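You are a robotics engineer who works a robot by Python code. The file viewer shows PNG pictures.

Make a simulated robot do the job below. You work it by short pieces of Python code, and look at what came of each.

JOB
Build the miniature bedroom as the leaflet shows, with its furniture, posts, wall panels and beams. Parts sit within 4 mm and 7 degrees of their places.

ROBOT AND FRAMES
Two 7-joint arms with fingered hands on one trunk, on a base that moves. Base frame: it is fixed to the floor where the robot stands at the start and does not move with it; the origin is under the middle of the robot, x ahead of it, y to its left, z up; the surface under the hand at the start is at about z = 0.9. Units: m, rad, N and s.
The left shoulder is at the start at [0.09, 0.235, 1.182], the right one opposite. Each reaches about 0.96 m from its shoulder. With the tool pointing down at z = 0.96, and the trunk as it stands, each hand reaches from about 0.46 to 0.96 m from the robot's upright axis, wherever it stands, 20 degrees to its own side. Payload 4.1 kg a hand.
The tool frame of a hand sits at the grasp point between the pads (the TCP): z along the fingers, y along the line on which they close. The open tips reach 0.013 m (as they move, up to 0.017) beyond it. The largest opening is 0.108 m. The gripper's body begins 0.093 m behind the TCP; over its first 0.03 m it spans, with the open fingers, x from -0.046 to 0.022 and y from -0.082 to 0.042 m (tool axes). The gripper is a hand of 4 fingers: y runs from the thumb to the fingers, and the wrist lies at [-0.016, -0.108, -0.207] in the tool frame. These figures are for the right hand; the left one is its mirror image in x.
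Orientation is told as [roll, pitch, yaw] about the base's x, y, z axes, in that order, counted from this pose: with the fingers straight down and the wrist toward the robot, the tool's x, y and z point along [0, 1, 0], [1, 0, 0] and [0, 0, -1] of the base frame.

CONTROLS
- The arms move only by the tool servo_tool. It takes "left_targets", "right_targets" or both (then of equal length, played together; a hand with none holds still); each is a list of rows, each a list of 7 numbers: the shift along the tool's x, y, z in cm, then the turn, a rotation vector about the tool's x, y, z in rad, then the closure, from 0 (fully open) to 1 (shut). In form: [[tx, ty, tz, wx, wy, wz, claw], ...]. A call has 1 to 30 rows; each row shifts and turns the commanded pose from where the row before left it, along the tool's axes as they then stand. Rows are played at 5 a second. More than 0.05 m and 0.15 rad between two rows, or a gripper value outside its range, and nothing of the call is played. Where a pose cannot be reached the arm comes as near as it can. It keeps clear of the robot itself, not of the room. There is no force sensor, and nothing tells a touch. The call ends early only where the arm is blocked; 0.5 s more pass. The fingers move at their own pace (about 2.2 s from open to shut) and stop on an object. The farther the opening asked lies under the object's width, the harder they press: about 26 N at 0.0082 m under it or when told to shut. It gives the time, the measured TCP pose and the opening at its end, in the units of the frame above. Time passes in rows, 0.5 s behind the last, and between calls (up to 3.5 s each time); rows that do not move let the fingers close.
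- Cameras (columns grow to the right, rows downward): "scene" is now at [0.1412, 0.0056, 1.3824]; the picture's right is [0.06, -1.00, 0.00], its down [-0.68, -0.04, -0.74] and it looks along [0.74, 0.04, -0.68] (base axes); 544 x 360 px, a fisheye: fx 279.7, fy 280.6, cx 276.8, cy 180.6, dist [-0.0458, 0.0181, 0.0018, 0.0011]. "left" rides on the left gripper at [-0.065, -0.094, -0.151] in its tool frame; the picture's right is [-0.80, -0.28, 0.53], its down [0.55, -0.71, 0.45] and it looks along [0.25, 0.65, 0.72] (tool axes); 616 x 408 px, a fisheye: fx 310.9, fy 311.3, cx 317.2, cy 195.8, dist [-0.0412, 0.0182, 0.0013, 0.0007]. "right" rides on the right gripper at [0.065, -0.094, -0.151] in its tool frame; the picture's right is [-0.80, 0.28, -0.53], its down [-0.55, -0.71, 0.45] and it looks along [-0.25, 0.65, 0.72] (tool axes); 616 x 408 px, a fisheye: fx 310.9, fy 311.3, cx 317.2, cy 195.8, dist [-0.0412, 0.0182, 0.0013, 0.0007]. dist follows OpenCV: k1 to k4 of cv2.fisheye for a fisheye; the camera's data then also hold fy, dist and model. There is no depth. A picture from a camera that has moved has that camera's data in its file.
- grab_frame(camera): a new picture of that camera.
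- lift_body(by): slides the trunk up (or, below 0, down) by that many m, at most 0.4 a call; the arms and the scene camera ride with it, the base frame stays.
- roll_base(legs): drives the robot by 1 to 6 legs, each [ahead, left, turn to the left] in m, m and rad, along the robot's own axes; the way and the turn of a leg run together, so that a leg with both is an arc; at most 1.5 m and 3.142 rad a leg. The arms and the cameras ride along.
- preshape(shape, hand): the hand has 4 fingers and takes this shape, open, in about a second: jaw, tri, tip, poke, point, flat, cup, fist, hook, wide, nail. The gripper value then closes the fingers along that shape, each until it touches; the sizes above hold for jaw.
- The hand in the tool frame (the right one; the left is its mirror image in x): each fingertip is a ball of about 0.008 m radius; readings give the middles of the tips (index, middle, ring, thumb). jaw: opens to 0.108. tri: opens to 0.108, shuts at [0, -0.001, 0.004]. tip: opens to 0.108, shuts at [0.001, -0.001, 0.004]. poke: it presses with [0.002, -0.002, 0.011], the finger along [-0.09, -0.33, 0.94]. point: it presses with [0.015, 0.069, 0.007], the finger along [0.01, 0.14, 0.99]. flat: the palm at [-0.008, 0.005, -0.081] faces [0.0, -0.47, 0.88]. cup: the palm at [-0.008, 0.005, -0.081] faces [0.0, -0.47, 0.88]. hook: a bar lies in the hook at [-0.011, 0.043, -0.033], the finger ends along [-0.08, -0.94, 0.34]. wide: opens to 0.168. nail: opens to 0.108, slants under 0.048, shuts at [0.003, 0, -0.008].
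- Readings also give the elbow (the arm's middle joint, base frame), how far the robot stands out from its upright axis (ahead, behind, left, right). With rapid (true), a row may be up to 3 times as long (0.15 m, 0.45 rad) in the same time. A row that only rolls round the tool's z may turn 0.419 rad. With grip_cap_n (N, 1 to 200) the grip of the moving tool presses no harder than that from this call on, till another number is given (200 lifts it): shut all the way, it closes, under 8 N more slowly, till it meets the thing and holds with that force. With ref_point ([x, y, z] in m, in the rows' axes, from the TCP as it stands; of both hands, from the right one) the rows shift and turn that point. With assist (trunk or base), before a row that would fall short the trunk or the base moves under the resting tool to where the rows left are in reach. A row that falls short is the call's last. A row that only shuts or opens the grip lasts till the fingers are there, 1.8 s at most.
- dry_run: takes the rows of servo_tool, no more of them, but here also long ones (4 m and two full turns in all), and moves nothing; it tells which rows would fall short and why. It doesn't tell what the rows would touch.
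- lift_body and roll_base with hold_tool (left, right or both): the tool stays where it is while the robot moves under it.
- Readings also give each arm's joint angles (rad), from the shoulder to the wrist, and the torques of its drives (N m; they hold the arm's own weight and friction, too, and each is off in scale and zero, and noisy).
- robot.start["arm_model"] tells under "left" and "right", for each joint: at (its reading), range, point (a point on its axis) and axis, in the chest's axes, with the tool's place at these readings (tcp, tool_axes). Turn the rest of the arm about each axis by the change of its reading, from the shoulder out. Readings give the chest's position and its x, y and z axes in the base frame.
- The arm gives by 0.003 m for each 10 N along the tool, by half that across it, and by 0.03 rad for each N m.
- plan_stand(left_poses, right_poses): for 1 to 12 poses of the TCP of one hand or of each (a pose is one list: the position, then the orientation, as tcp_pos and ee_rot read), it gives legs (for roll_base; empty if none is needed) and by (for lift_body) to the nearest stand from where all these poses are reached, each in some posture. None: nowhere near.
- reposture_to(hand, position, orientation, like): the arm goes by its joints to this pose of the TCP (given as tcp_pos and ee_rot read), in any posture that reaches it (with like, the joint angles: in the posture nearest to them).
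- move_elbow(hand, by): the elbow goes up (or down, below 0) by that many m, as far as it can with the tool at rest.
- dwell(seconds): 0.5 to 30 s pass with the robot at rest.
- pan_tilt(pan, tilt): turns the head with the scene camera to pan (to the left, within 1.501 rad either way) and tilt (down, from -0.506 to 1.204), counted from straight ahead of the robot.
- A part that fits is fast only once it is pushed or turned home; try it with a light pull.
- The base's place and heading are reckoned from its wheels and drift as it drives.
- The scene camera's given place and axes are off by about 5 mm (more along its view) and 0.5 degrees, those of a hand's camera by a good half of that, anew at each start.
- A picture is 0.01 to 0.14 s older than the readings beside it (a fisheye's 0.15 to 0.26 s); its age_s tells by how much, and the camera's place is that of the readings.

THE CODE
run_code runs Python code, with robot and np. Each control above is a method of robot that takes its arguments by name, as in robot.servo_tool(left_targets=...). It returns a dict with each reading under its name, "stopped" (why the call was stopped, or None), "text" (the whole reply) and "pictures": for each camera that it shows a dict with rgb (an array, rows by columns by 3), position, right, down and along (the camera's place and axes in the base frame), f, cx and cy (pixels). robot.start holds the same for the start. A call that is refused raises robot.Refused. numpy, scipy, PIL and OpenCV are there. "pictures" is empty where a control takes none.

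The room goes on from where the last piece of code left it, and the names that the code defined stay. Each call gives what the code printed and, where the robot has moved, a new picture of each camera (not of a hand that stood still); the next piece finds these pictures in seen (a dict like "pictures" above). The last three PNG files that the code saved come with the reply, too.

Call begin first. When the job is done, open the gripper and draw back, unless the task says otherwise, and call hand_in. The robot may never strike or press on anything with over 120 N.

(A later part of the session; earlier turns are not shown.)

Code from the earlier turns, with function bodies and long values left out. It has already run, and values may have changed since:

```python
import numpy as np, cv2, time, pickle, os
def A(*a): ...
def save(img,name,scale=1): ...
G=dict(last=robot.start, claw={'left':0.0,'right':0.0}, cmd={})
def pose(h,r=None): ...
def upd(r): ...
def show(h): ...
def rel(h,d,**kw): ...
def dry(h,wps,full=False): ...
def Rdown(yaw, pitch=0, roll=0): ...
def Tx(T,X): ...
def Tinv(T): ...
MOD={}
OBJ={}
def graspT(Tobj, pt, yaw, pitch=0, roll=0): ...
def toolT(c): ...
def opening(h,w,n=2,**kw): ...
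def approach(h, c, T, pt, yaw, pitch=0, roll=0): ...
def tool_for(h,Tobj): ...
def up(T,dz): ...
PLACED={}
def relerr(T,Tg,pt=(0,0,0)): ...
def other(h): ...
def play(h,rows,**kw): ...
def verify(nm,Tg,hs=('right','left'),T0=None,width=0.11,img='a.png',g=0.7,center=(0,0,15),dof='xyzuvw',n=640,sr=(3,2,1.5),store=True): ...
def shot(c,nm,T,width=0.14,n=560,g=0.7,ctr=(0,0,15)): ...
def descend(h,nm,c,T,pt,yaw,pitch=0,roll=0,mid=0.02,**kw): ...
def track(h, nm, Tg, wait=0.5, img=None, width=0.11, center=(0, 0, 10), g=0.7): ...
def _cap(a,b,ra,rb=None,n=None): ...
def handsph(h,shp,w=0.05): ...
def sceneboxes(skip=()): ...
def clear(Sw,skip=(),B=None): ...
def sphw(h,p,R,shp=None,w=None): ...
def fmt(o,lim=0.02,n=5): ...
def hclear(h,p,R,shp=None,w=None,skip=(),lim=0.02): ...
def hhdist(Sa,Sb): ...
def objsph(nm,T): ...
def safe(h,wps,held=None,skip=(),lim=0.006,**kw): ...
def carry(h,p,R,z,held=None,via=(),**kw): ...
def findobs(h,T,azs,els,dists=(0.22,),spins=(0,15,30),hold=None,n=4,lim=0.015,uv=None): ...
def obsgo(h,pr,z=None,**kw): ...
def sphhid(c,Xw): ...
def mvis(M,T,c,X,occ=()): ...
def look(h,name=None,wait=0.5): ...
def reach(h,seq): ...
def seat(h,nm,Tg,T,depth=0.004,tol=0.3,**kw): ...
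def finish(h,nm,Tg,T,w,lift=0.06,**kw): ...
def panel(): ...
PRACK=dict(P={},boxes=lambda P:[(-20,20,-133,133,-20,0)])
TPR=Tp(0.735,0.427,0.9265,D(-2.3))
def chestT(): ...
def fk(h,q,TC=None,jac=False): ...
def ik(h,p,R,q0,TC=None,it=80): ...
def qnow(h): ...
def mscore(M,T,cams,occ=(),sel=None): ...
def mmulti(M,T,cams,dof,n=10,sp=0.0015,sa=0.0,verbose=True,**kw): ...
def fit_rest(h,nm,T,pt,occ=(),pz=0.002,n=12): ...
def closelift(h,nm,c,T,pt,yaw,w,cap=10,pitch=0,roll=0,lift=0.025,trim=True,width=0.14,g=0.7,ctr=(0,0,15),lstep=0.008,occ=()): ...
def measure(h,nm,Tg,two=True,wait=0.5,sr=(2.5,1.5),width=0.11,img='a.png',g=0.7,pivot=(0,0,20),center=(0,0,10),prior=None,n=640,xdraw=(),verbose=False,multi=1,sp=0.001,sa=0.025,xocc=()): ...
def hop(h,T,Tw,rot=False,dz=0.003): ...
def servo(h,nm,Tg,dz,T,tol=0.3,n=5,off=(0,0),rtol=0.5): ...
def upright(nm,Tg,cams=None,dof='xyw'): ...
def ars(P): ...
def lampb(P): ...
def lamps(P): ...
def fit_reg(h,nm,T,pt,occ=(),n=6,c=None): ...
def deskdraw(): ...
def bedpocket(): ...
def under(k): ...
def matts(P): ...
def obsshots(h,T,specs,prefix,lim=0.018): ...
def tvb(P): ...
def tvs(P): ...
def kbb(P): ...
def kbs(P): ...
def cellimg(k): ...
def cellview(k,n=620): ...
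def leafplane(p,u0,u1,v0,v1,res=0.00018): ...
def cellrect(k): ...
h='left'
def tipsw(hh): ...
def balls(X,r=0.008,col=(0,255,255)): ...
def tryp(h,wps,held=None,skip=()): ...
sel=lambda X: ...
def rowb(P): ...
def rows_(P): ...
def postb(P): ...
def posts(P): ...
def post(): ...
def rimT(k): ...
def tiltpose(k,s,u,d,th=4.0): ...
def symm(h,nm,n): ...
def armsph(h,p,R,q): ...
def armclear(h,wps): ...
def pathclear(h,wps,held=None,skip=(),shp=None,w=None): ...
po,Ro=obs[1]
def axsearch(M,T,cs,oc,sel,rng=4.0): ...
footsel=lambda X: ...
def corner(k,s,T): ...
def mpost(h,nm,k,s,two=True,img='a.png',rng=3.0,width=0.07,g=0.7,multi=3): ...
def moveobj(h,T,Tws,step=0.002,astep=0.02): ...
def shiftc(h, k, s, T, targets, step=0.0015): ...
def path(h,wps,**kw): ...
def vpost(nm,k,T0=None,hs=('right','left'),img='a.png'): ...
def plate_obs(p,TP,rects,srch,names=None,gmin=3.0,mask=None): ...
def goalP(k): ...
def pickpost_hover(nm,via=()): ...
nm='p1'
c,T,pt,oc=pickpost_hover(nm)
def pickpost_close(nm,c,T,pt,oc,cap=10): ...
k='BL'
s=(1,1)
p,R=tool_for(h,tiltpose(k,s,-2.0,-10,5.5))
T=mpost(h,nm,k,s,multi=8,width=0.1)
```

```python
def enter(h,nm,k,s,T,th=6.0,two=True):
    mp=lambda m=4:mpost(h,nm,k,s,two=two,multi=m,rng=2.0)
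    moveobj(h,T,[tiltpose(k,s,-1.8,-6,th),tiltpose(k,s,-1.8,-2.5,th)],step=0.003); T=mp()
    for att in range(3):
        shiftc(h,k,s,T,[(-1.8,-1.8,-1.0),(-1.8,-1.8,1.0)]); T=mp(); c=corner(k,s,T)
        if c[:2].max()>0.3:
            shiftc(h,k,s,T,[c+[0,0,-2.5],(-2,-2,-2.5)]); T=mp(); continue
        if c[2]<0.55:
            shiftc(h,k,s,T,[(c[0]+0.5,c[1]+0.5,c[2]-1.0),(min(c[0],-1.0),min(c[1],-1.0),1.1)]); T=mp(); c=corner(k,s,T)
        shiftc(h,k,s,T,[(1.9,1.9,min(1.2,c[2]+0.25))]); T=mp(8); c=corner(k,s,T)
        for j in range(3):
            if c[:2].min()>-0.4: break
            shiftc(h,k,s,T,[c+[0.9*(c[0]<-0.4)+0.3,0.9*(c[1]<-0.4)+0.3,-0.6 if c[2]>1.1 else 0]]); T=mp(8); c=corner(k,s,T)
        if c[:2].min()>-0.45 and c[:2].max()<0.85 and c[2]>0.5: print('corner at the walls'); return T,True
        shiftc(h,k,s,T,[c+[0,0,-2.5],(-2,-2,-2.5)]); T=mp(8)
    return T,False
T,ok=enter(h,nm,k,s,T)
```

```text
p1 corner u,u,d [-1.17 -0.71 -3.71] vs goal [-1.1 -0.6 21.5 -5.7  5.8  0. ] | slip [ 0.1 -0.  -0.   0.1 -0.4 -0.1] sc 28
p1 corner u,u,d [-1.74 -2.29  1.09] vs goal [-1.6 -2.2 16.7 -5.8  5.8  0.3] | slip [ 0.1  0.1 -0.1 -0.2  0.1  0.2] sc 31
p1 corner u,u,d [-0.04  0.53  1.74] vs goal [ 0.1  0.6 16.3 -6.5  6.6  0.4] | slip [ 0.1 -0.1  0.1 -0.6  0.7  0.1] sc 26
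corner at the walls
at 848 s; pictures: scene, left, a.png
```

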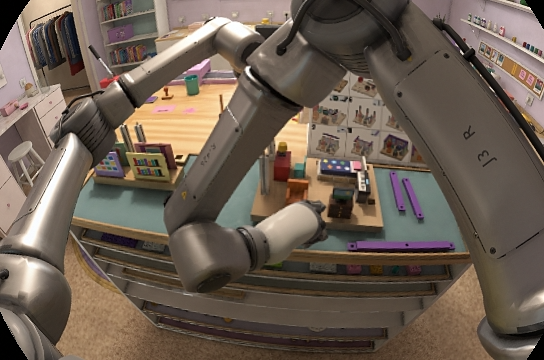

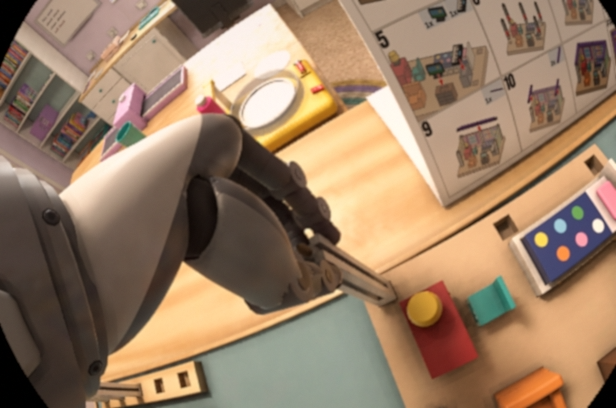

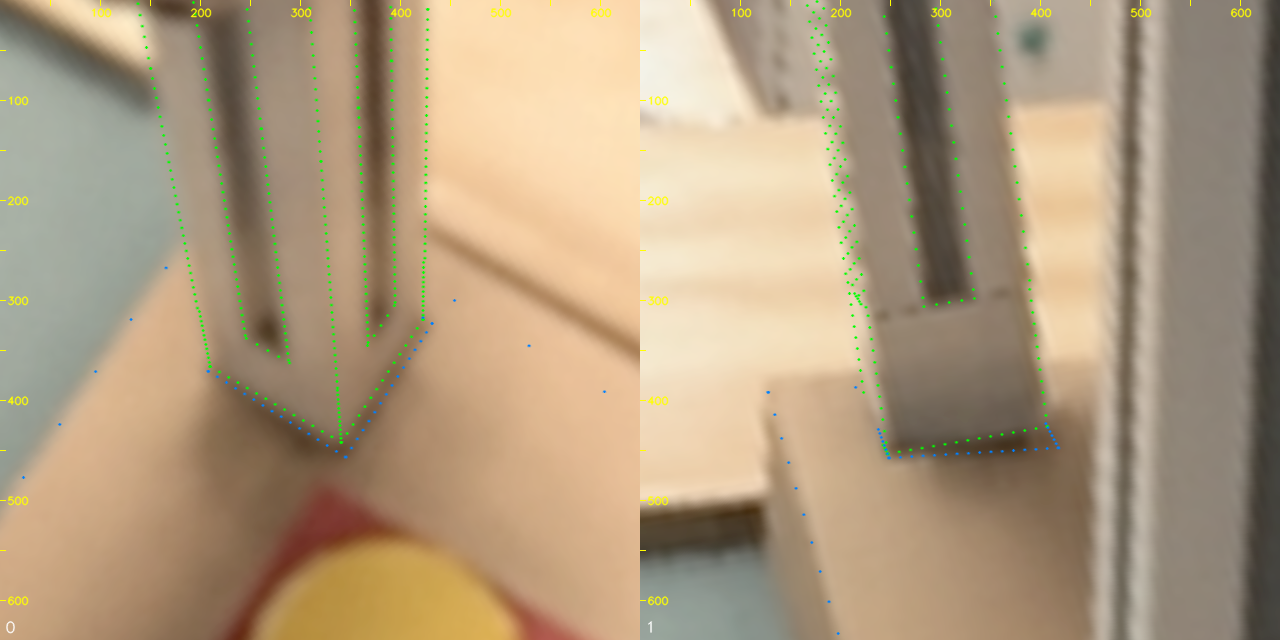

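```python
def sink(h,nm,k,s,T,two=True):
    mp=lambda m=3:mpost(h,nm,k,s,two=two,multi=m,rng=2.0)
    c=corner(k,s,T); E=Tinv(rimT(k))@T; th=np.degrees(np.arccos(E[2,2]))/np.sqrt(2)
    moveobj(h,T,[tiltpose(k,s,0.5,3.0,th),tiltpose(k,s,0.3,4.6,3.5),tiltpose(k,s,0,5.5,1.2),tiltpose(k,s,-0.2,7,0)],step=0.002,astep=0.02); T=mp(6)
    e=relerr(T,goalP(k))
    if np.abs(e[:2]).max()>0.9 or e[2]>12.2: print('not in'); return T,False
    moveobj(h,T,[up(goalP(k),e[2]*0.001-0.001),up(goalP(k),0.002)],step=0.002,astep=0.02); T=mp()
    e=relerr(T,goalP(k)); rel(h,[0,0,-(e[2]+1.8)*0.001],step=0.0015,quiet=True); T=mp(); print('  torques',G['last'][h+'_joint torques'])
    e=relerr(T,goalP(k)); return T,abs(e[2])<1.0
def release(h,nm,k,hs=('right','left')):
    rel(h,[0,0,0.0011],step=0.0015,quiet=True); opening(h,0.034,2); rel(h,[0,0,0.05],step=0.012,quiet=True); return vpost(nm,k,hs=hs)
T,ok=sink(h,nm,k,s,T)
if ok: T=release(h,nm,k)
```

```text
p1 corner u,u,d [0.2  0.23 6.34] vs goal [ 0.1  0.3  9.7 -0.2 -0.3 -0.6] | slip [-0.2 -0.2 -0.1 -0.  -0.4 -0.2] sc 8
p1 corner u,u,d [ 0.07  0.44 14.66] vs goal [ 0.1  0.4  1.2  0.7  0.  -0. ] | slip [ 0.2  0.1 -0.5  0.5  0.1  0.1] sc 5
p1 corner u,u,d [-0.13  0.56 15.04] vs goal [-0.   0.4  0.8  0.8 -0.2  0.7] | slip [-0.1  0.2  0.9  0.1 -0.2  0.7] sc 3
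  torques [25.8, 5.03, 7.9, 0.79, 0.3, -0.13, 0.02]
p1 BL final [ 0.13  0.37 -0.08  0.03 -0.06  0.76] top [-0.    0.3  -0.08] sc 34
at 860 s; pictures: scene, left, a.png
```

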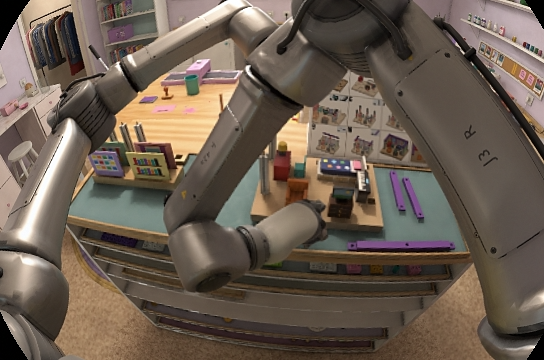

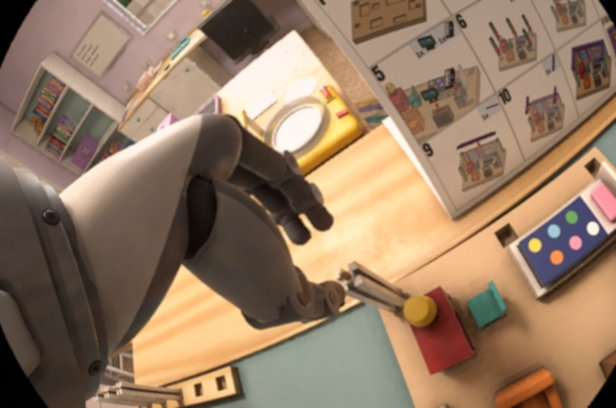

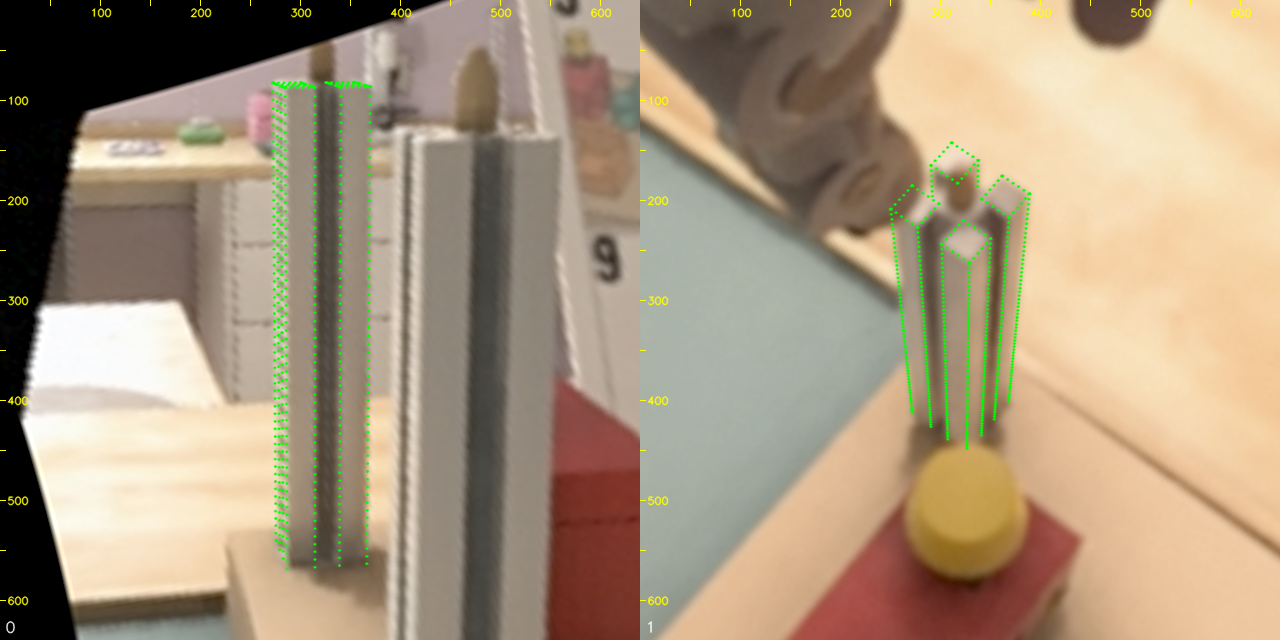

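```python
G['cmd']['left']=(G['cmd']['left'][0],pose('left')[1])
nm='p2'
c,T,pt,oc=pickpost_hover(nm)
pickpost_close(nm,c,T,pt,oc)
k='BM'; s=(1,1)
hold=tool_for(h,goalP(k))
obs=findobs('right',rimT(k)[:3,3]+[0,0,0.03],(85,75,95,60),(20,30),(0.2,0.25),spins=(15,30,45,0),hold=hold,n=14,lim=0.015)
```

```text
left clear {'p2': 17.5}
left pos [0.7322 0.4311 1.0615] rpy(deg) [ 0.1  0.1 -2. ] w 0.0360 | err mm [-0.8  2.9  2.3] deg [0.1 0.1 0.4]
multi [329, 329, 329, 329, 166, 137] [732.5 429.3 911.4] [ 0.   0.  -2.2]
  grasp point in tool [-2.2  0.7 40.9]
multi [315, 315, 315, 315, 187, 185] [733.1 429.1 911. ] [ 0.  0. -2.]
  grasp point in tool [-0.4 -0.   0.3]
  tips in obj [[24.8, -10.0, 105.0], [26.0, 8.6, 105.1], [-6.9, 27.5, 169.3], [-24.4, 2.4, 105.2]]
  width 0.012
multi [261, 261, 260, 260, 259, 259, 258, 258] [732.1 428.2 911.6] [-0.6 -0.3  3. ]
  tips in obj [[13.6, -10.1, 104.5], [14.7, 7.3, 104.5], [-1.9, 26.1, 178.8], [-10.8, 1.2, 105.2]]
multi [298, 298, 298, 297, 297, 84] [728.4 426.8 942.1] [-0.8  1.   3.5]
  slip [-3.  -0.4  0.6 -0.1  1.2  0.5] width 0.0108
(60, 30, 0.25, 0) cl 41 hh 92 tcp [ 0.768 -0.22   1.005] rpy [  8. -33.  30.] wrist [ 0.617 -0.36   1.117] cam [ 0.604 -0.266  1.088] zmin 0.977
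at 873 s; pictures: scene, left, b.png
```

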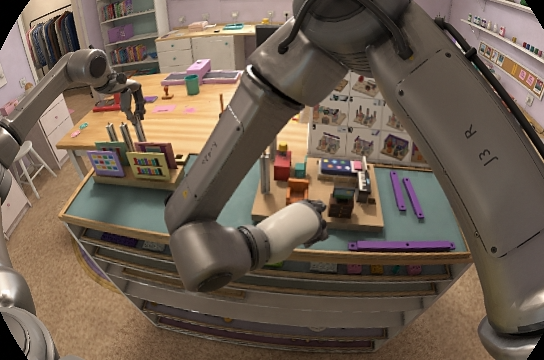

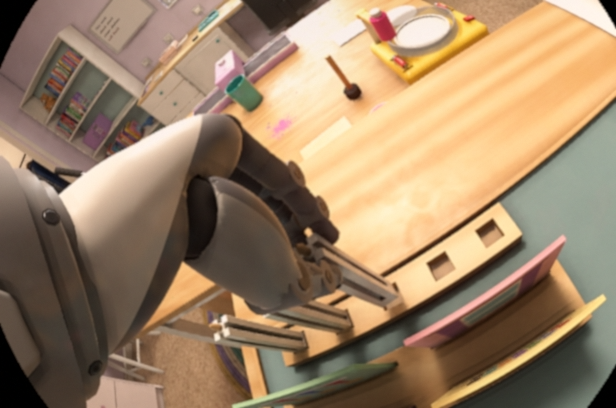

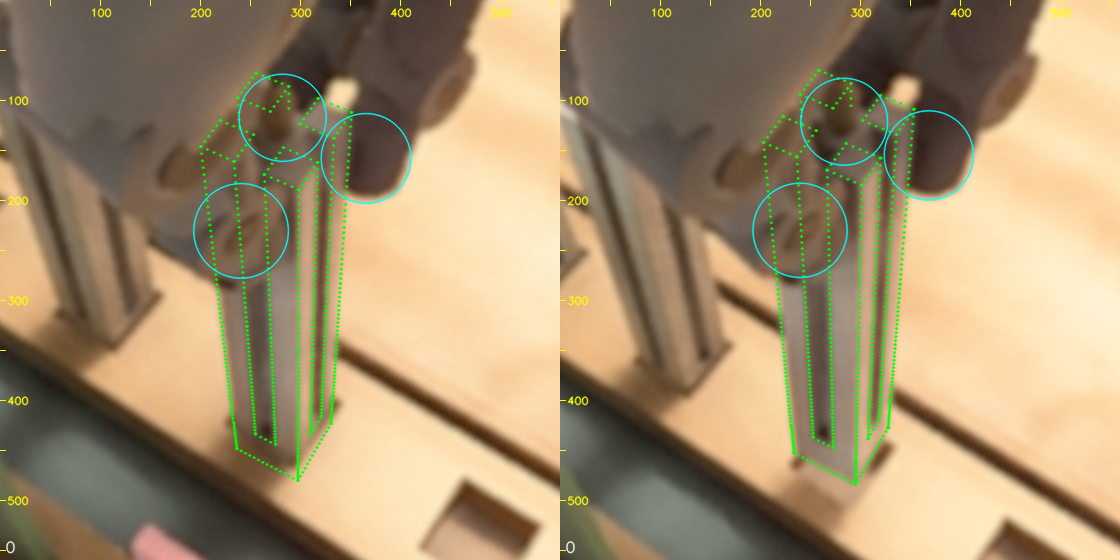

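```python
safe('right',[(A(0.45,-0.08,1.07),None),(A(0.55,-0.3,1.09),Rdown(0,-30))],lim=0.015,step=0.025,astep=0.1)
print(qnow('right'),G['last']['right_elbow'])
obs=findobs('right',rimT(k)[:3,3]+[0,0,0.03],(82,75,68),(20,30,38),(0.22,0.27,0.32),spins=(0,15,30,-15),hold=hold,n=14,lim=0.012)
```

```text
right clear {}
right hand would fall short: row 4, 5 (row 4: joint 3, 4 at its end (1 is at the shoulder); short by 0.007 m and 0.035 rad; another posture of the arm reaches the last pose; with assist the robot looks for a place from which the rows are in reach)
right fingertips at the last pose, as now bent (base frame): [[0.547, -0.294, 1.11], [0.511, -0.314, 1.138], [0.505, -0.33, 1.141], [0.55, -0.293, 1.132]]
Traceback (most recent call last):
  File "code179", line 2, in <module>
    safe('right',[(A(0.45,-0.08,1.07),None),(A(0.55,-0.3,1.09),Rdown(0,-30))],lim=0.015,step=0.025,astep=0.1)
    ~~~~^^^^^^^^^^^^^^^^^^^^^^^^^^^^^^^^^^^^^^^^^^^^^^^^^^^^^^^^^^^^^^^^^^^^^^^^^^^^^^^^^^^^^^^^^^^^^^^^^^^^^
RuntimeError: reach
at 873 s; pictures: scene
```

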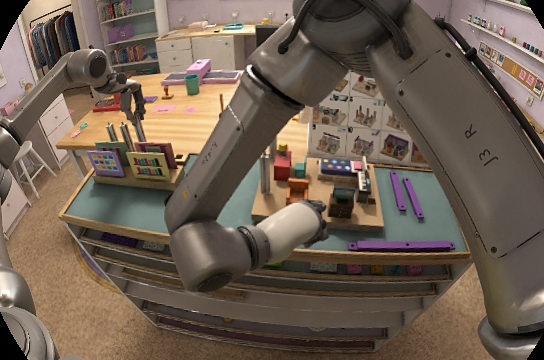

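```python
w=[(A(0.48,-0.07,1.08),None),(A(0.60,-0.15,1.11),Rdown(-25,-30)),(A(0.66,-0.32,1.09),Rdown(10,-28))]
if tryp('right',w): safe('right',w,lim=0.015,step=0.025,astep=0.1)
print(qnow('right'),G['last']['right_elbow'])
obs=findobs('right',rimT(k)[:3,3]+[0,0,0.03],(82,75,68),(20,30,38),(0.22,0.27,0.32),spins=(0,15,30,-15),hold=hold,n=14,lim=0.012)
```

```text
{} 6 every row is in reach
right clear {}
right pos [ 0.6583 -0.3233  1.0892] rpy(deg) [  0.7 -28.1  10. ] w 0.0002 | err mm [-1.7 -3.3 -0.8] deg [0.7 0.  0.3]
[ 2.126  1.553 -2.147  1.991 -2.372  0.443 -1.792] [0.2225, -0.5528, 1.3667]
(82, 20, 0.22, 30) cl 29 hh 35 tcp [ 0.812 -0.145  1.035] rpy [-25. -49.  87.] wrist [ 0.73  -0.358  1.083] cam [ 0.683 -0.283  1.038] zmin 0.992
(82, 30, 0.22, 30) cl 34 hh 27 tcp [ 0.814 -0.131  1.043] rpy [-23. -39.  86.] wrist [ 0.733 -0.333  1.129] cam [ 0.685 -0.267  1.073] zmin 1.007
(82, 38, 0.22, 15) cl 13 hh 43 tcp [ 0.823 -0.139  1.024] rpy [ -9. -30.  70.] wrist [ 0.738 -0.318  1.15 ] cam [ 0.688 -0.25   1.098] zmin 1.001
(75, 20, 0.22, 15) cl 12 hh 58 tcp [ 0.81  -0.169  1.007] rpy [ -4. -47.  59.] wrist [ 0.697 -0.364  1.069] cam [ 0.658 -0.278  1.038] zmin 0.972
(75, 30, 0.22, 15) cl 18 hh 49 tcp [ 0.812 -0.16   1.017] rpy [ -7. -38.  61.] wrist [ 0.703 -0.342  1.116] cam [ 0.663 -0.262  1.073] zmin 0.989
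(75, 38, 0.22, 15) cl 21 hh 44 tcp [ 0.814 -0.152  1.024] rpy [ -9. -30.  63.] wrist [ 0.709 -0.319  1.15 ] cam [ 0.667 -0.246  1.098] zmin 1.001
(68, 20, 0.22, 15) cl 25 hh 61 tcp [ 0.798 -0.18   1.007] rpy [ -4. -47.  52.] wrist [ 0.662 -0.36   1.069] cam [ 0.634 -0.27   1.038] zmin 0.972
(68, 30, 0.22, 15) cl 29 hh 51 tcp [ 0.802 -0.172  1.017] rpy [ -7. -38.  54.] wrist [ 0.671 -0.339  1.116] cam [ 0.641 -0.255  1.073] zmin 0.989
(68, 38, 0.22, 15) cl 29 hh 46 tcp [ 0.805 -0.164  1.024] rpy [ -9. -30.  56.] wrist [ 0.68  -0.317  1.15 ] cam [ 0.647 -0.239  1.098] zmin 1.001
(82, 20, 0.27, 15) cl 15 hh 89 tcp [ 0.814 -0.203  1.024] rpy [ -4. -47.  66.] wrist [ 0.725 -0.41   1.086] cam [ 0.677 -0.329  1.055] zmin 0.989
(82, 30, 0.27, 15) cl 26 hh 75 tcp [ 0.816 -0.19   1.042] rpy [ -7. -38.  68.] wrist [ 0.729 -0.384  1.141] cam [ 0.679 -0.31   1.098] zmin 1.014
(82, 38, 0.27, 15) cl 34 hh 64 tcp [ 0.817 -0.178  1.055] rpy [ -9. -30.  70.] wrist [ 0.733 -0.357  1.181] cam [ 0.682 -0.289  1.129] zmin 1.032
(75, 20, 0.27, 15) cl 31 hh 93 tcp [ 0.798 -0.214  1.024] rpy [ -4. -47.  59.] wrist [ 0.685 -0.41   1.086] cam [ 0.646 -0.323  1.055] zmin 0.989
(75, 30, 0.27, 0) cl 18 hh 96 tcp [ 0.798 -0.218  1.015] rpy [  8. -33.  45.] wrist [ 0.689 -0.391  1.127] cam [ 0.651 -0.304  1.098] zmin 0.987
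at 878 s; pictures: scene, right
```

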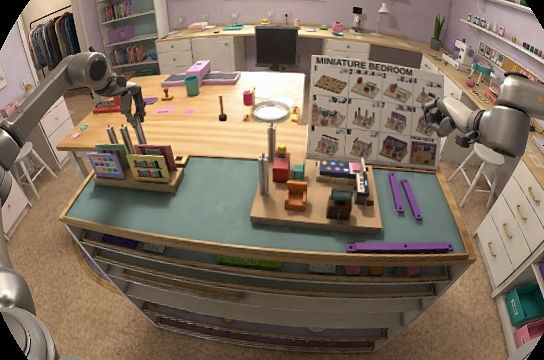

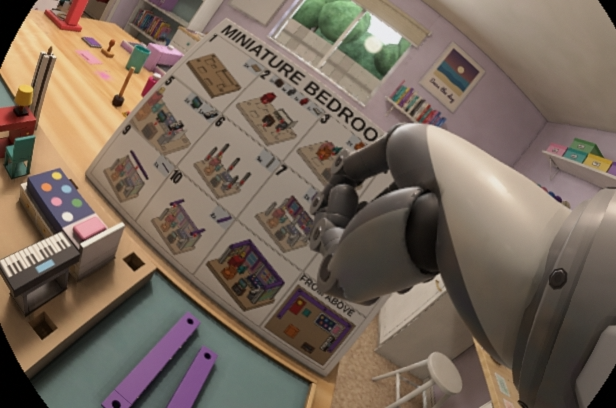

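```python
p,R=tool_for(h,tiltpose(k,s,-1.0,-14,5.5))
safe(h,[(A(*G['cmd'][h][0][:2],1.18),None,0.02),(A(0.735,0.1,1.185),None),(A(p[0]+0.006,p[1]+0.005,1.18),R),(p+[0.004,0.003,0.035],R,0.02),(p,R,0.01)],held=nm,step=0.025,astep=0.1)
po,Ro=obs[10]
safe('right',[(A(0.77,-0.26,1.09),Ro),(po,Ro)],lim=0.015,step=0.02,astep=0.1)
print(qnow(h),G['last']['left_elbow'],qnow('right'),G['last']['right_elbow'])
T=mpost(h,nm,k,s,multi=10,width=0.1)
print(dry(h,[tool_for(h,tiltpose(k,s,0,3,6)),tool_for(h,up(goalP(k),0.009)),tool_for(h,goalP(k))]))
```

```text
left clear {'held-bed': 4.9, 'held-matt': 10.2, 'held-plate': 14.0}
Traceback (most recent call last):
  File "code181", line 3, in <module>
    safe(h,[(A(*G['cmd'][h][0][:2],1.18),None,0.02),(A(0.735,0.1,1.185),None),(A(p[0]+0.006,p[1]+0.005,1.18),R),(p+[0.004,0.003,0.035],R,0.02),(p,R,0.01)],held=nm,step=0.025,astep=0.1)
    ~~~~^^^^^^^^^^^^^^^^^^^^^^^^^^^^^^^^^^^^^^^^^^^^^^^^^^^^^^^^^^^^^^^^^^^^^^^^^^^^^^^^^^^^^^^^^^^^^^^^^^^^^^^^^^^^^^^^^^^^^^^^^^^^^^^^^^^^^^^^^^^^^^^^^^^^^^^^^^^^^^^^^^^^^^^^^^^^^^^^
RuntimeError: too close
at 878 s; pictures: none, as the robot has not moved
```

```python
p,R=tool_for(h,tiltpose(k,s,1.0,-32,5.5))
safe(h,[(A(*G['cmd'][h][0][:2],1.18),None,0.02),(A(0.735,0.1,1.185),None),(A(p[0]+0.003,p[1]+0.003,1.18),R),(p+[0.002,0.002,0.025],R,0.02),(p,R,0.01)],held=nm,step=0.025,astep=0.1)
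po,Ro=obs[10]
safe('right',[(A(0.77,-0.26,1.09),Ro),(po,Ro)],lim=0.015,step=0.02,astep=0.1)
print(qnow(h),G['last']['left_elbow'],qnow('right'),G['last']['right_elbow'])
T=mpost(h,nm,k,s,multi=10,width=0.13)
print(dry(h,[tool_for(h,tiltpose(k,s,0,3,6)),tool_for(h,up(goalP(k),0.009)),tool_for(h,goalP(k))]))
```

```text
left clear {'held-matt': 12.6, 'held-bed': 16.6}
left hand would fall short: row 2 (row 2: joint 7 at its end (1 is at the shoulder); short by 0.022 m and 0.0 rad; another posture of the arm reaches the last pose; with assist the robot looks for a place from which the rows are in reach)
left fingertips at the last pose, as now bent (base frame): [[0.738, -0.078, 1.071], [0.74, -0.06, 1.069], [0.734, -0.034, 1.143], [0.714, -0.064, 1.073]]
Traceback (most recent call last):
  File "code182", line 3, in <module>
    safe(h,[(A(*G['cmd'][h][0][:2],1.18),None,0.02),(A(0.735,0.1,1.185),None),(A(p[0]+0.003,p[1]+0.003,1.18),R),(p+[0.002,0.002,0.025],R,0.02),(p,R,0.01)],held=nm,step=0.025,astep=0.1)
    ~~~~^^^^^^^^^^^^^^^^^^^^^^^^^^^^^^^^^^^^^^^^^^^^^^^^^^^^^^^^^^^^^^^^^^^^^^^^^^^^^^^^^^^^^^^^^^^^^^^^^^^^^^^^^^^^^^^^^^^^^^^^^^^^^^^^^^^^^^^^^^^^^^^^^^^^^^^^^^^^^^^^^^^^^^^^^^^^^^^^
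RuntimeError: reach
at 878 s; pictures: scene
```

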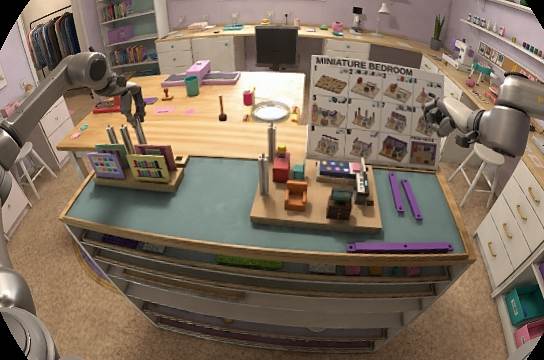

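```python
print(qnow(h))
w=[(A(*G['cmd'][h][0][:2],1.085),Rdown(8),0.02),(A(0.732,0.30,1.11),Rdown(10)),(A(0.73,0.14,1.185),Rdown(5)),(A(p[0]+0.003,p[1]+0.003,1.18),R),(p+[0.002,0.002,0.025],R,0.02),(p,R,0.01)]
safe(h,w,held=nm,step=0.025,astep=0.1)
po,Ro=obs[10]
safe('right',[(A(0.77,-0.26,1.09),Ro),(po,Ro)],lim=0.015,step=0.02,astep=0.1)
print(qnow(h),G['last']['left_elbow'],qnow('right'),G['last']['right_elbow'])
T=mpost(h,nm,k,s,multi=10,width=0.13)
print(dry(h,[tool_for(h,tiltpose(k,s,0,3,6)),tool_for(h,up(goalP(k),0.009)),tool_for(h,goalP(k))]))
```

```text
[ 1.134  1.274 -0.815  1.258 -1.744  1.152 -2.957]
left clear {'held-matt': 12.6, 'held-bed': 16.6}
left pos [ 0.7271 -0.0664  1.0752] rpy(deg) [ -5.3   3.6 -10. ] w 0.0102 | err mm [0.5 1.9 2.1] deg [-0.2 -0.   0.4]
right clear {}
right pos [ 0.8143 -0.1916  1.0443] rpy(deg) [ -6.6 -38.   68.3] w 0.0002 | err mm [-1.3 -1.3  1.9] deg [0.5 0.1 0.1]
[ 1.564  0.475 -0.962  1.138 -2.016  1.391 -2.344] [0.4711, 0.2695, 1.2174] [ 1.745  0.902 -2.098  0.941 -2.539 -0.89  -1.869] [0.4178, -0.4019, 1.2882]
p2 corner u,u,d [  0.29   1.39 -35.21] vs goal [ 0.5  1.3 53.1 -6.   5.9  1. ] | slip [-0.5  0.1  1.4 -0.3  0.5  0.8] sc 38
every row is in reach
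left fingertips at the last pose, as now bent (base frame): [[0.727, -0.089, 1.021], [0.729, -0.07, 1.021], [0.715, -0.052, 1.096], [0.703, -0.075, 1.021]]
at 891 s; pictures: scene, right, left, a.png
```

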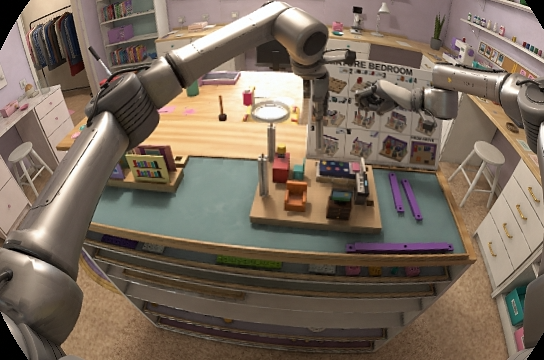

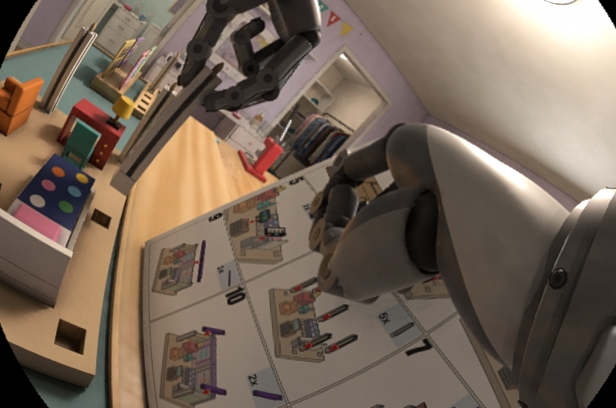

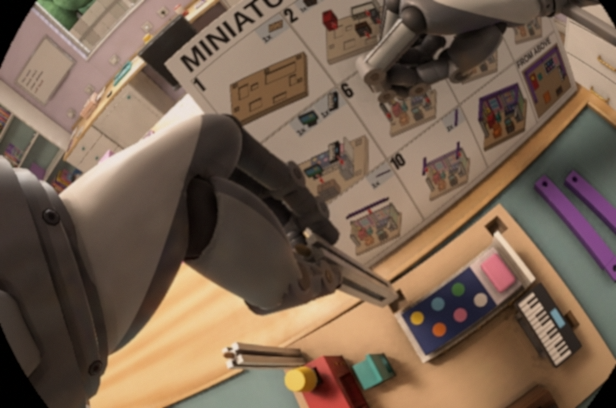

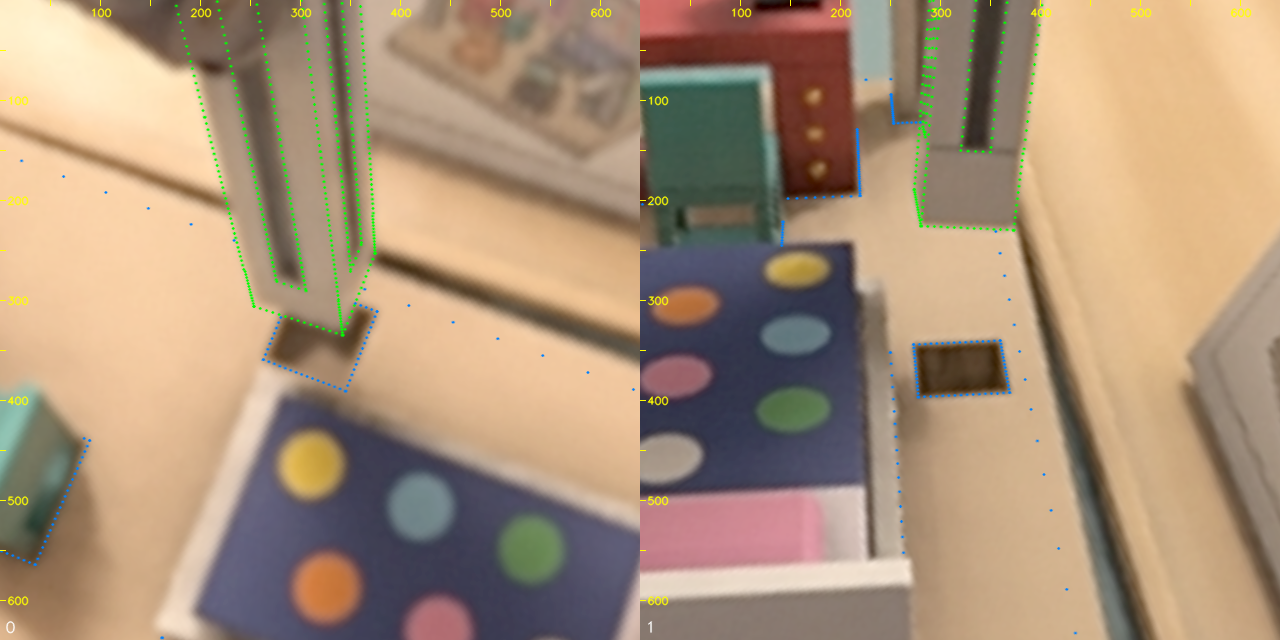

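```python
moveobj(h,T,[tiltpose(k,s,0,-20,6),tiltpose(k,s,-0.5,-9,6)],step=0.006); T=mpost(h,nm,k,s,multi=3,img=None)
T,ok=enter(h,nm,k,s,T)
```

```text
p2 corner u,u,d [-0.65 -0.57 -8.27] vs goal [-0.6 -0.5 26.  -5.7  5.5 -0.2] | slip [ 0.1 -0.1 -0.3  0.2 -0.6 -0.2] sc 38
p2 corner u,u,d [-1.69 -1.52 -2.41] vs goal [-1.6 -1.5 20.2 -5.7  6.   0.1] | slip [-0.1 -0.  -0.1 -0.  -0.   0.3] sc 43
p2 corner u,u,d [-0.81 -1.82  0.29] vs goal [-0.7 -1.7 17.5 -5.7  6.  -0.1] | slip [-0.  -0.1 -0.   0.1 -0.1 -0.2] sc 44
p2 corner u,u,d [-1.21 -0.88  1.76] vs goal [-1.2 -0.8 16.1 -5.6  6.  -0.3] | slip [ 0.1  0.  -0.6 -0.   0.  -0.2] sc 41
p2 corner u,u,d [0.71 0.91 0.22] vs goal [ 0.8  1.  17.7 -6.   6.6 -0.2] | slip [-0.1 -0.   0.9 -0.3  0.5  0.1] sc 47
p2 corner u,u,d [-0.99 -1.72 -2.46] vs goal [-1.  -1.6 20.3 -5.8  6.1 -0.3] | slip [ 0.   0.  -0.3  0.1 -0.5 -0.2] sc 38
p2 corner u,u,d [-1.94 -1.63  1.71] vs goal [-1.8 -1.5 16.2 -5.7  6.2 -0. ] | slip [-0.   0.  -0.3  0.   0.2  0.3] sc 40
p2 corner u,u,d [0.9  0.93 0.26] vs goal [ 0.9  1.1 17.8 -6.4  6.9 -0.5] | slip [ 0.1 -0.   0.3 -0.6  0.6 -0.5] sc 46
p2 corner u,u,d [-0.07 -0.89 -2.08] vs goal [ 0.  -0.8 19.9 -5.9  5.8 -0.1] | slip [ 0.1  0.1 -0.2  0.4 -1.1  0.3] sc 46
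p2 corner u,u,d [-3.54 -2.15  0.79] vs goal [-3.4 -2.1 17.1 -5.9  6.4  0.1] | slip [-0.1  0.   0.6 -0.   0.6  0.3] sc 36
p2 corner u,u,d [0.12 0.16 0.77] vs goal [ 0.2  0.3 17.5 -7.2  7.5 -0.3] | slip [ 0.1 -0.1 -0.1 -1.2  1.1 -0.5] sc 47
corner at the walls
at 911 s; pictures: scene, left, a.png
```

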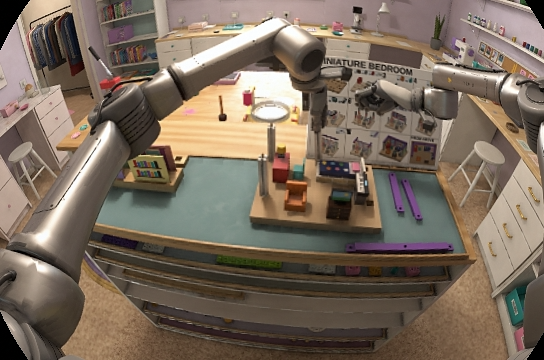

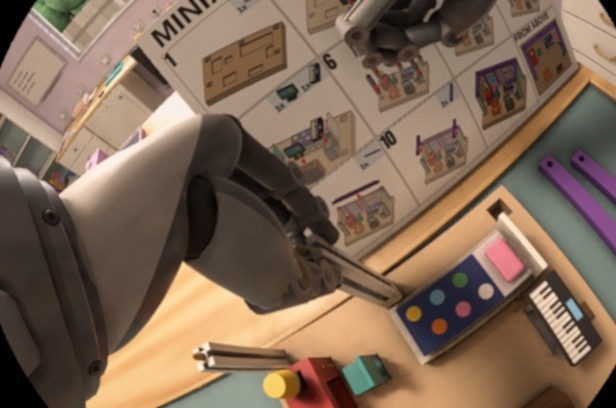

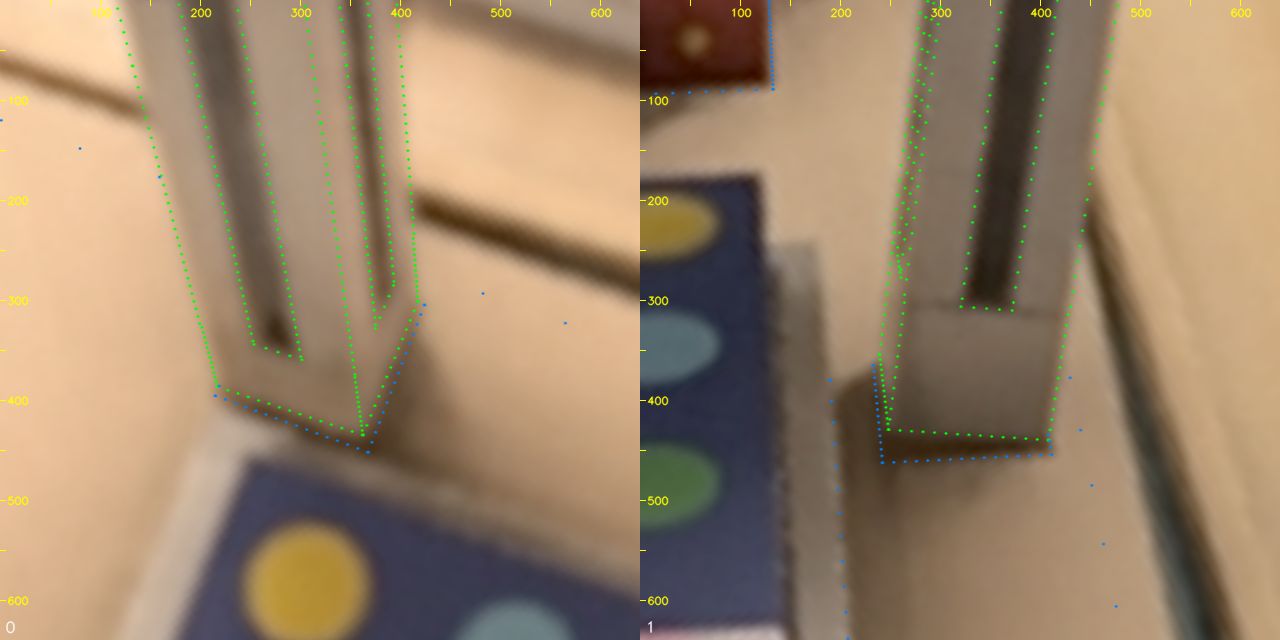

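```python
c0=corner(k,s,T); shiftc(h,k,s,T,[c0+[0,0,2.0]]); T=mpost(h,nm,k,s,multi=4,rng=2.0); c0=corner(k,s,T)
if c0[2]>1.5 and np.abs(c0[:2]-0.25).max()<0.6:
    T,ok=sink(h,nm,k,s,T)
    if ok: T=release(h,nm,k)
```

```text
p2 corner u,u,d [-0.04 -0.02  2.34] vs goal [ 0.   0.2 16.  -7.   7.7 -0.4] | slip [ 0.   0.  -0.5  0.1  0.2 -0.1] sc 43
p2 corner u,u,d [-0.05  0.1   8.39] vs goal [-0.1  0.1  7.7 -0.2  0.5 -0. ] | slip [ 0.2  0.1 -0.1  0.   0.8 -0. ] sc 27
p2 corner u,u,d [-0.05  0.07 13.35] vs goal [-0.1  0.1  2.6  0.2 -0.3 -0. ] | slip [-0.   0.  -0.3  0.3 -0.5  0. ] sc 21
p2 corner u,u,d [-0.04 -0.36 15.45] vs goal [-0.1 -0.3  0.5  0.2 -0.3 -0.3] | slip [-0.1  0.1  1.1 -0.   0.  -0.3] sc 24
  torques [26.64, 5.13, 8.3, 0.45, 0.28, -0.21, 0.05]
p2 BM final [-0.39 -0.34  0.23 -0.28  0.2  -0.59] top [0.04 0.24 0.23] sc 37
at 924 s; pictures: scene, left, a.png
```

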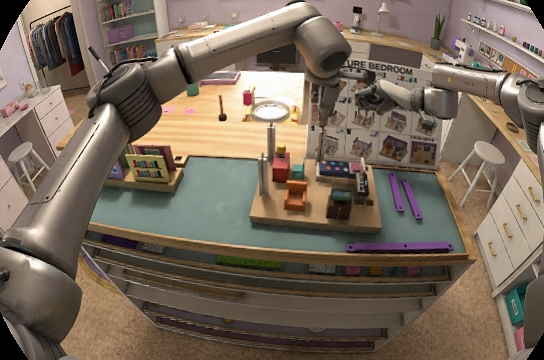

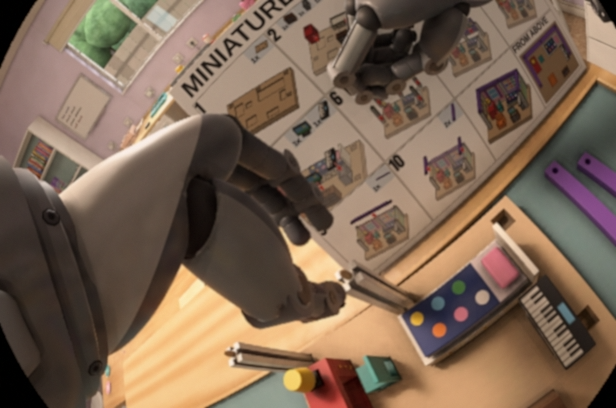

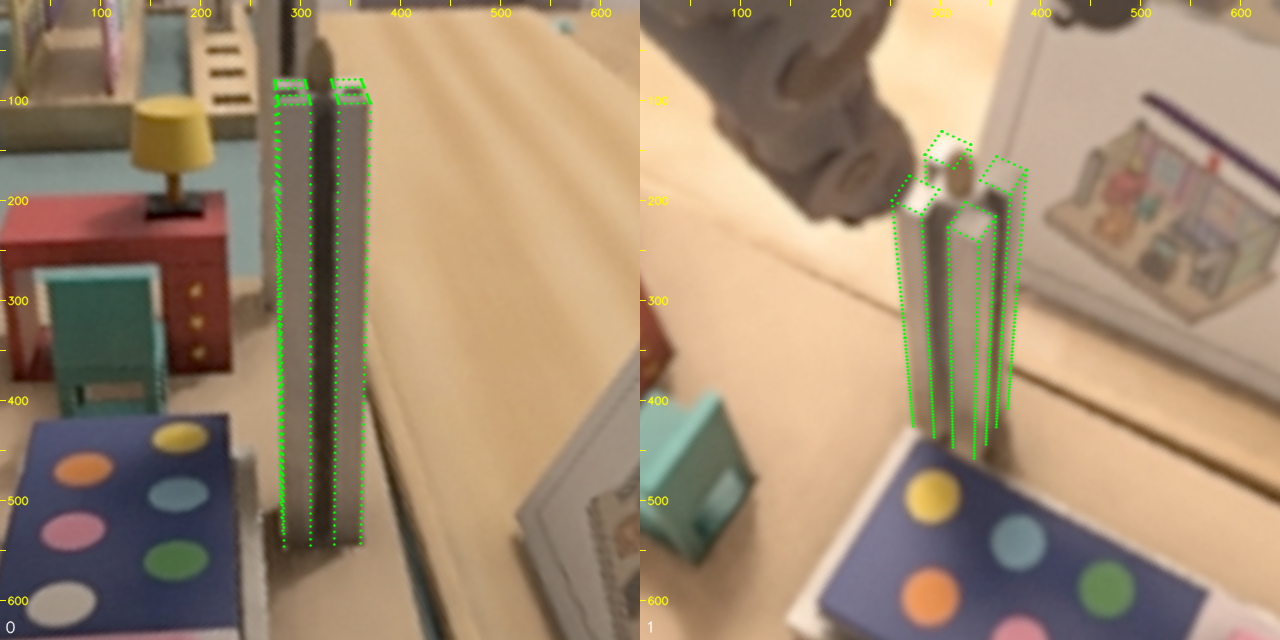

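```python
def enter(h,nm,k,s,T,th=6.0,two=True):
    mp=lambda m=4:mpost(h,nm,k,s,two=two,multi=m,rng=2.0)
    moveobj(h,T,[tiltpose(k,s,-1.8,-6,th),tiltpose(k,s,-1.8,-2.5,th)],step=0.003); T=mp()
    for att in range(3):
        shiftc(h,k,s,T,[(-1.8,-1.8,-1.0),(-1.8,-1.8,1.2)]); T=mp(); c=corner(k,s,T)
        if c[:2].max()>0.3:
            shiftc(h,k,s,T,[c+[0,0,-2.5],(-2,-2,-2.5)]); T=mp(); continue
        shiftc(h,k,s,T,[(c[0]*0.5,c[1]*0.5,max(1.3,c[2])),(1.7,1.7,max(1.7,c[2]+0.1))]); T=mp(8); c=corner(k,s,T)
        for j in range(3):
            if c[:2].min()>-0.4: break
            shiftc(h,k,s,T,[c+[0.9*(c[0]<-0.4)+0.3,0.9*(c[1]<-0.4)+0.3,-0.6 if c[2]>1.1 else 0]]); T=mp(8); c=corner(k,s,T)
        if c[:2].min()>-0.45 and c[:2].max()<0.85 and c[2]>0.5: print('corner at the walls'); return T,True
        shiftc(h,k,s,T,[c+[0,0,-2.5],(-2,-2,-2.5)]); T=mp(8)
    return T,False
nm='p3'
c,T,pt,oc=pickpost_hover(nm,via=[(A(0.70,0.1,1.11),Rdown(5))])
pickpost_close(nm,c,T,pt,oc); print(qnow(h))
k='BR'; s=(1,-1)
hold=tool_for(h,tiltpose(k,s,0,3,6))
obs=findobs('right',rimT(k)[:3,3]+[0,0,0.03],(75,60),(22,30),(0.22,0.26),spins=(15,0,30),hold=hold,n=14,lim=0.015)
```

```text
left clear {'p3': 17.0}
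left hand would fall short: row 7, 8 (row 7: joint 7 at its end (1 is at the shoulder); short by 0.037 m and 0.017 rad; another posture of the arm reaches the last pose; with assist the robot looks for a place from which the rows are in reach)
left fingertips at the last pose, as now bent (base frame): [[0.76, 0.474, 1.056], [0.76, 0.494, 1.056], [0.728, 0.512, 1.12], [0.709, 0.488, 1.057]]
Traceback (most recent call last):
  File "code186", line 17, in <module>
    c,T,pt,oc=pickpost_hover(nm,via=[(A(0.70,0.1,1.11),Rdown(5))])
              ~~~~~~~~~~~~~~^^^^^^^^^^^^^^^^^^^^^^^^^^^^^^^^^^^^^^
  File "code173", line 6, in pickpost_hover
    carry('left',p+[0,0,0.04],R,1.10,via=via)
    ~~~~~^^^^^^^^^^^^^^^^^^^^^^^^^^^^^^^^^^^^
RuntimeError: reach
at 924 s; pictures: scene
```

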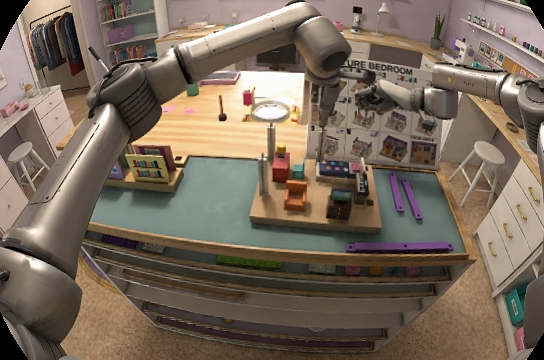

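```python
safe(h,[(A(0.712,-0.078,1.11),None),(A(0.70,0.18,1.11),Rdown(5))],step=0.025,astep=0.1)
r=upd(robot.move_elbow(hand='left',by=0.15)); print(qnow(h),G['last']['left_elbow']); show(h)
for kk in ('p3','p4'):
    p,R=graspT(OBJ[kk],(0.3,-0.7,105),0); tryp(h,[(p+[0,0,0.08],R),(p,R),(p+[0,0,0.06],R)])
```

```text
left clear {}
left pos [0.7016 0.1817 1.1114] rpy(deg) [-0.  -0.1  5.1] w 0.0347 | err mm [1.6 1.7 1.4] deg [ 0.  -0.1  0.1]
[ 2.021  1.058 -1.841  1.529 -1.574  1.021 -2.131] [0.3627, 0.4251, 1.3892]
left pos [0.7014 0.1803 1.1138] rpy(deg) [ 0.1 -0.1  5.1] w 0.0347 | err mm [1.4 0.3 3.8] deg [ 0.1 -0.1  0.1]
{'p3': 8.0, 'p4': 23.2, 'green': 24.3} 6 left hand would fall short: row 4, 5, 6 (row 4: joint 7 at its end (1 is at the shoulder); short by 0.037 m and 0.017 rad; another posture of the arm reaches the last pose; with assist the robot looks for a place from which the rows are in reach)
{'p4': 8.1, 'green': 24.3} 6 left hand would fall short: row 4, 5, 6 (row 4: joint 7 at its end (1 is at the shoulder); short by 0.085 m and 0.035 rad; another posture of the arm reaches the last pose; with assist the robot looks for a place from which the rows are in reach)
at 929 s; pictures: scene, left
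```

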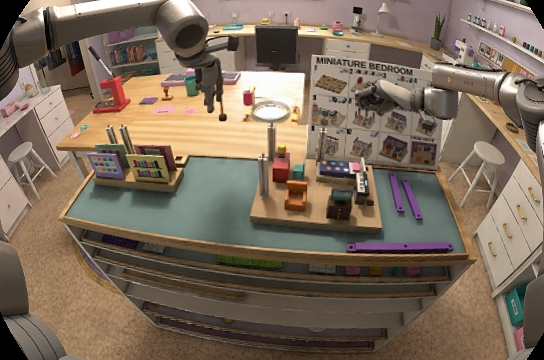

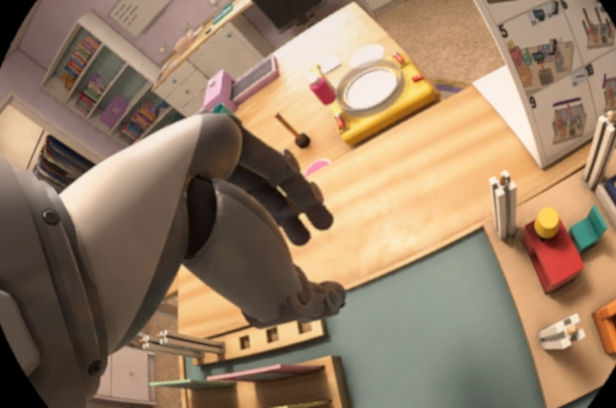

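```python
for kk in ('p4','p3'):
    p,R=graspT(OBJ[kk],(0.7,0.3,105),90); tryp(h,[(p+[0,0,0.08],R),(p,R),(p+[0,0,0.06],R)])
```

```text
{'p3': 4.1, 'p4': 8.1} 6 every row is in reach
{'p4': -5.4, 'p3': 8.0} 6 every row is in reach
at 929 s; pictures: scene
```

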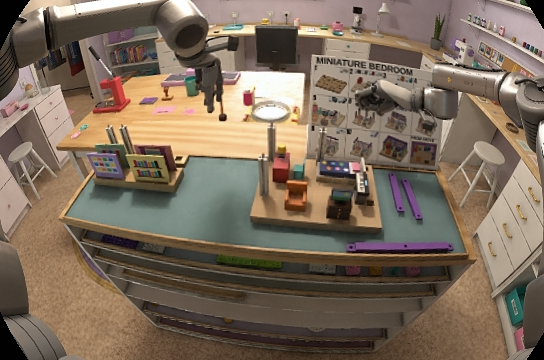

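```python
def pickpost_hover(nm,yaw=90,w=0.030,via=()):
    pt=(0.7,0.5,106); p,R=graspT(OBJ[nm],pt,yaw)
    if abs(G['last']['left_gripper_width']-w)>0.003: opening('left',w)
    carry('left',p+[0,0,0.04],R,1.10,via=via)
    oc=[(MOD[k],OBJ[k]) for k in('pink','yel','purp','green')]+[(PRACK,TPR)]+[(MOD[k],OBJ[k]) for k in('p3','p4') if k!=nm and k not in PLACED]
    c,T=fit_rest('left',nm,OBJ[nm],pt,occ=oc,n=8)
    save(shot(c,nm,T,0.12,n=700,g=1.0,ctr=(0,0,95)),'a.png')
    return c,T,pt,oc
nm='p4'
c,T,pt,oc=pickpost_hover(nm)
print(hclear(h,*graspT(OBJ[nm],pt,90)),qnow(h))
```

```text
left clear {'p4': 15.4}
left pos [0.7379 0.5409 1.0631] rpy(deg) [-0.2 -0.2 87.9] w 0.0298 | err mm [-0.3  0.4  2.9] deg [ 0.2 -0.2  0.3]
multi [324, 306, 190, 190, 190, 189, 173, 148] [735.4 538.5 910.5] [ 0.   0.  -2.9]
  grasp point in tool [ 1.4 -2.9 42. ]
{'p4': 5.4, 'p3': 6.4} [ 1.82   1.061 -2.056  0.813 -1.576  1.449 -1.571]
at 935 s; pictures: scene, left, a.png
```

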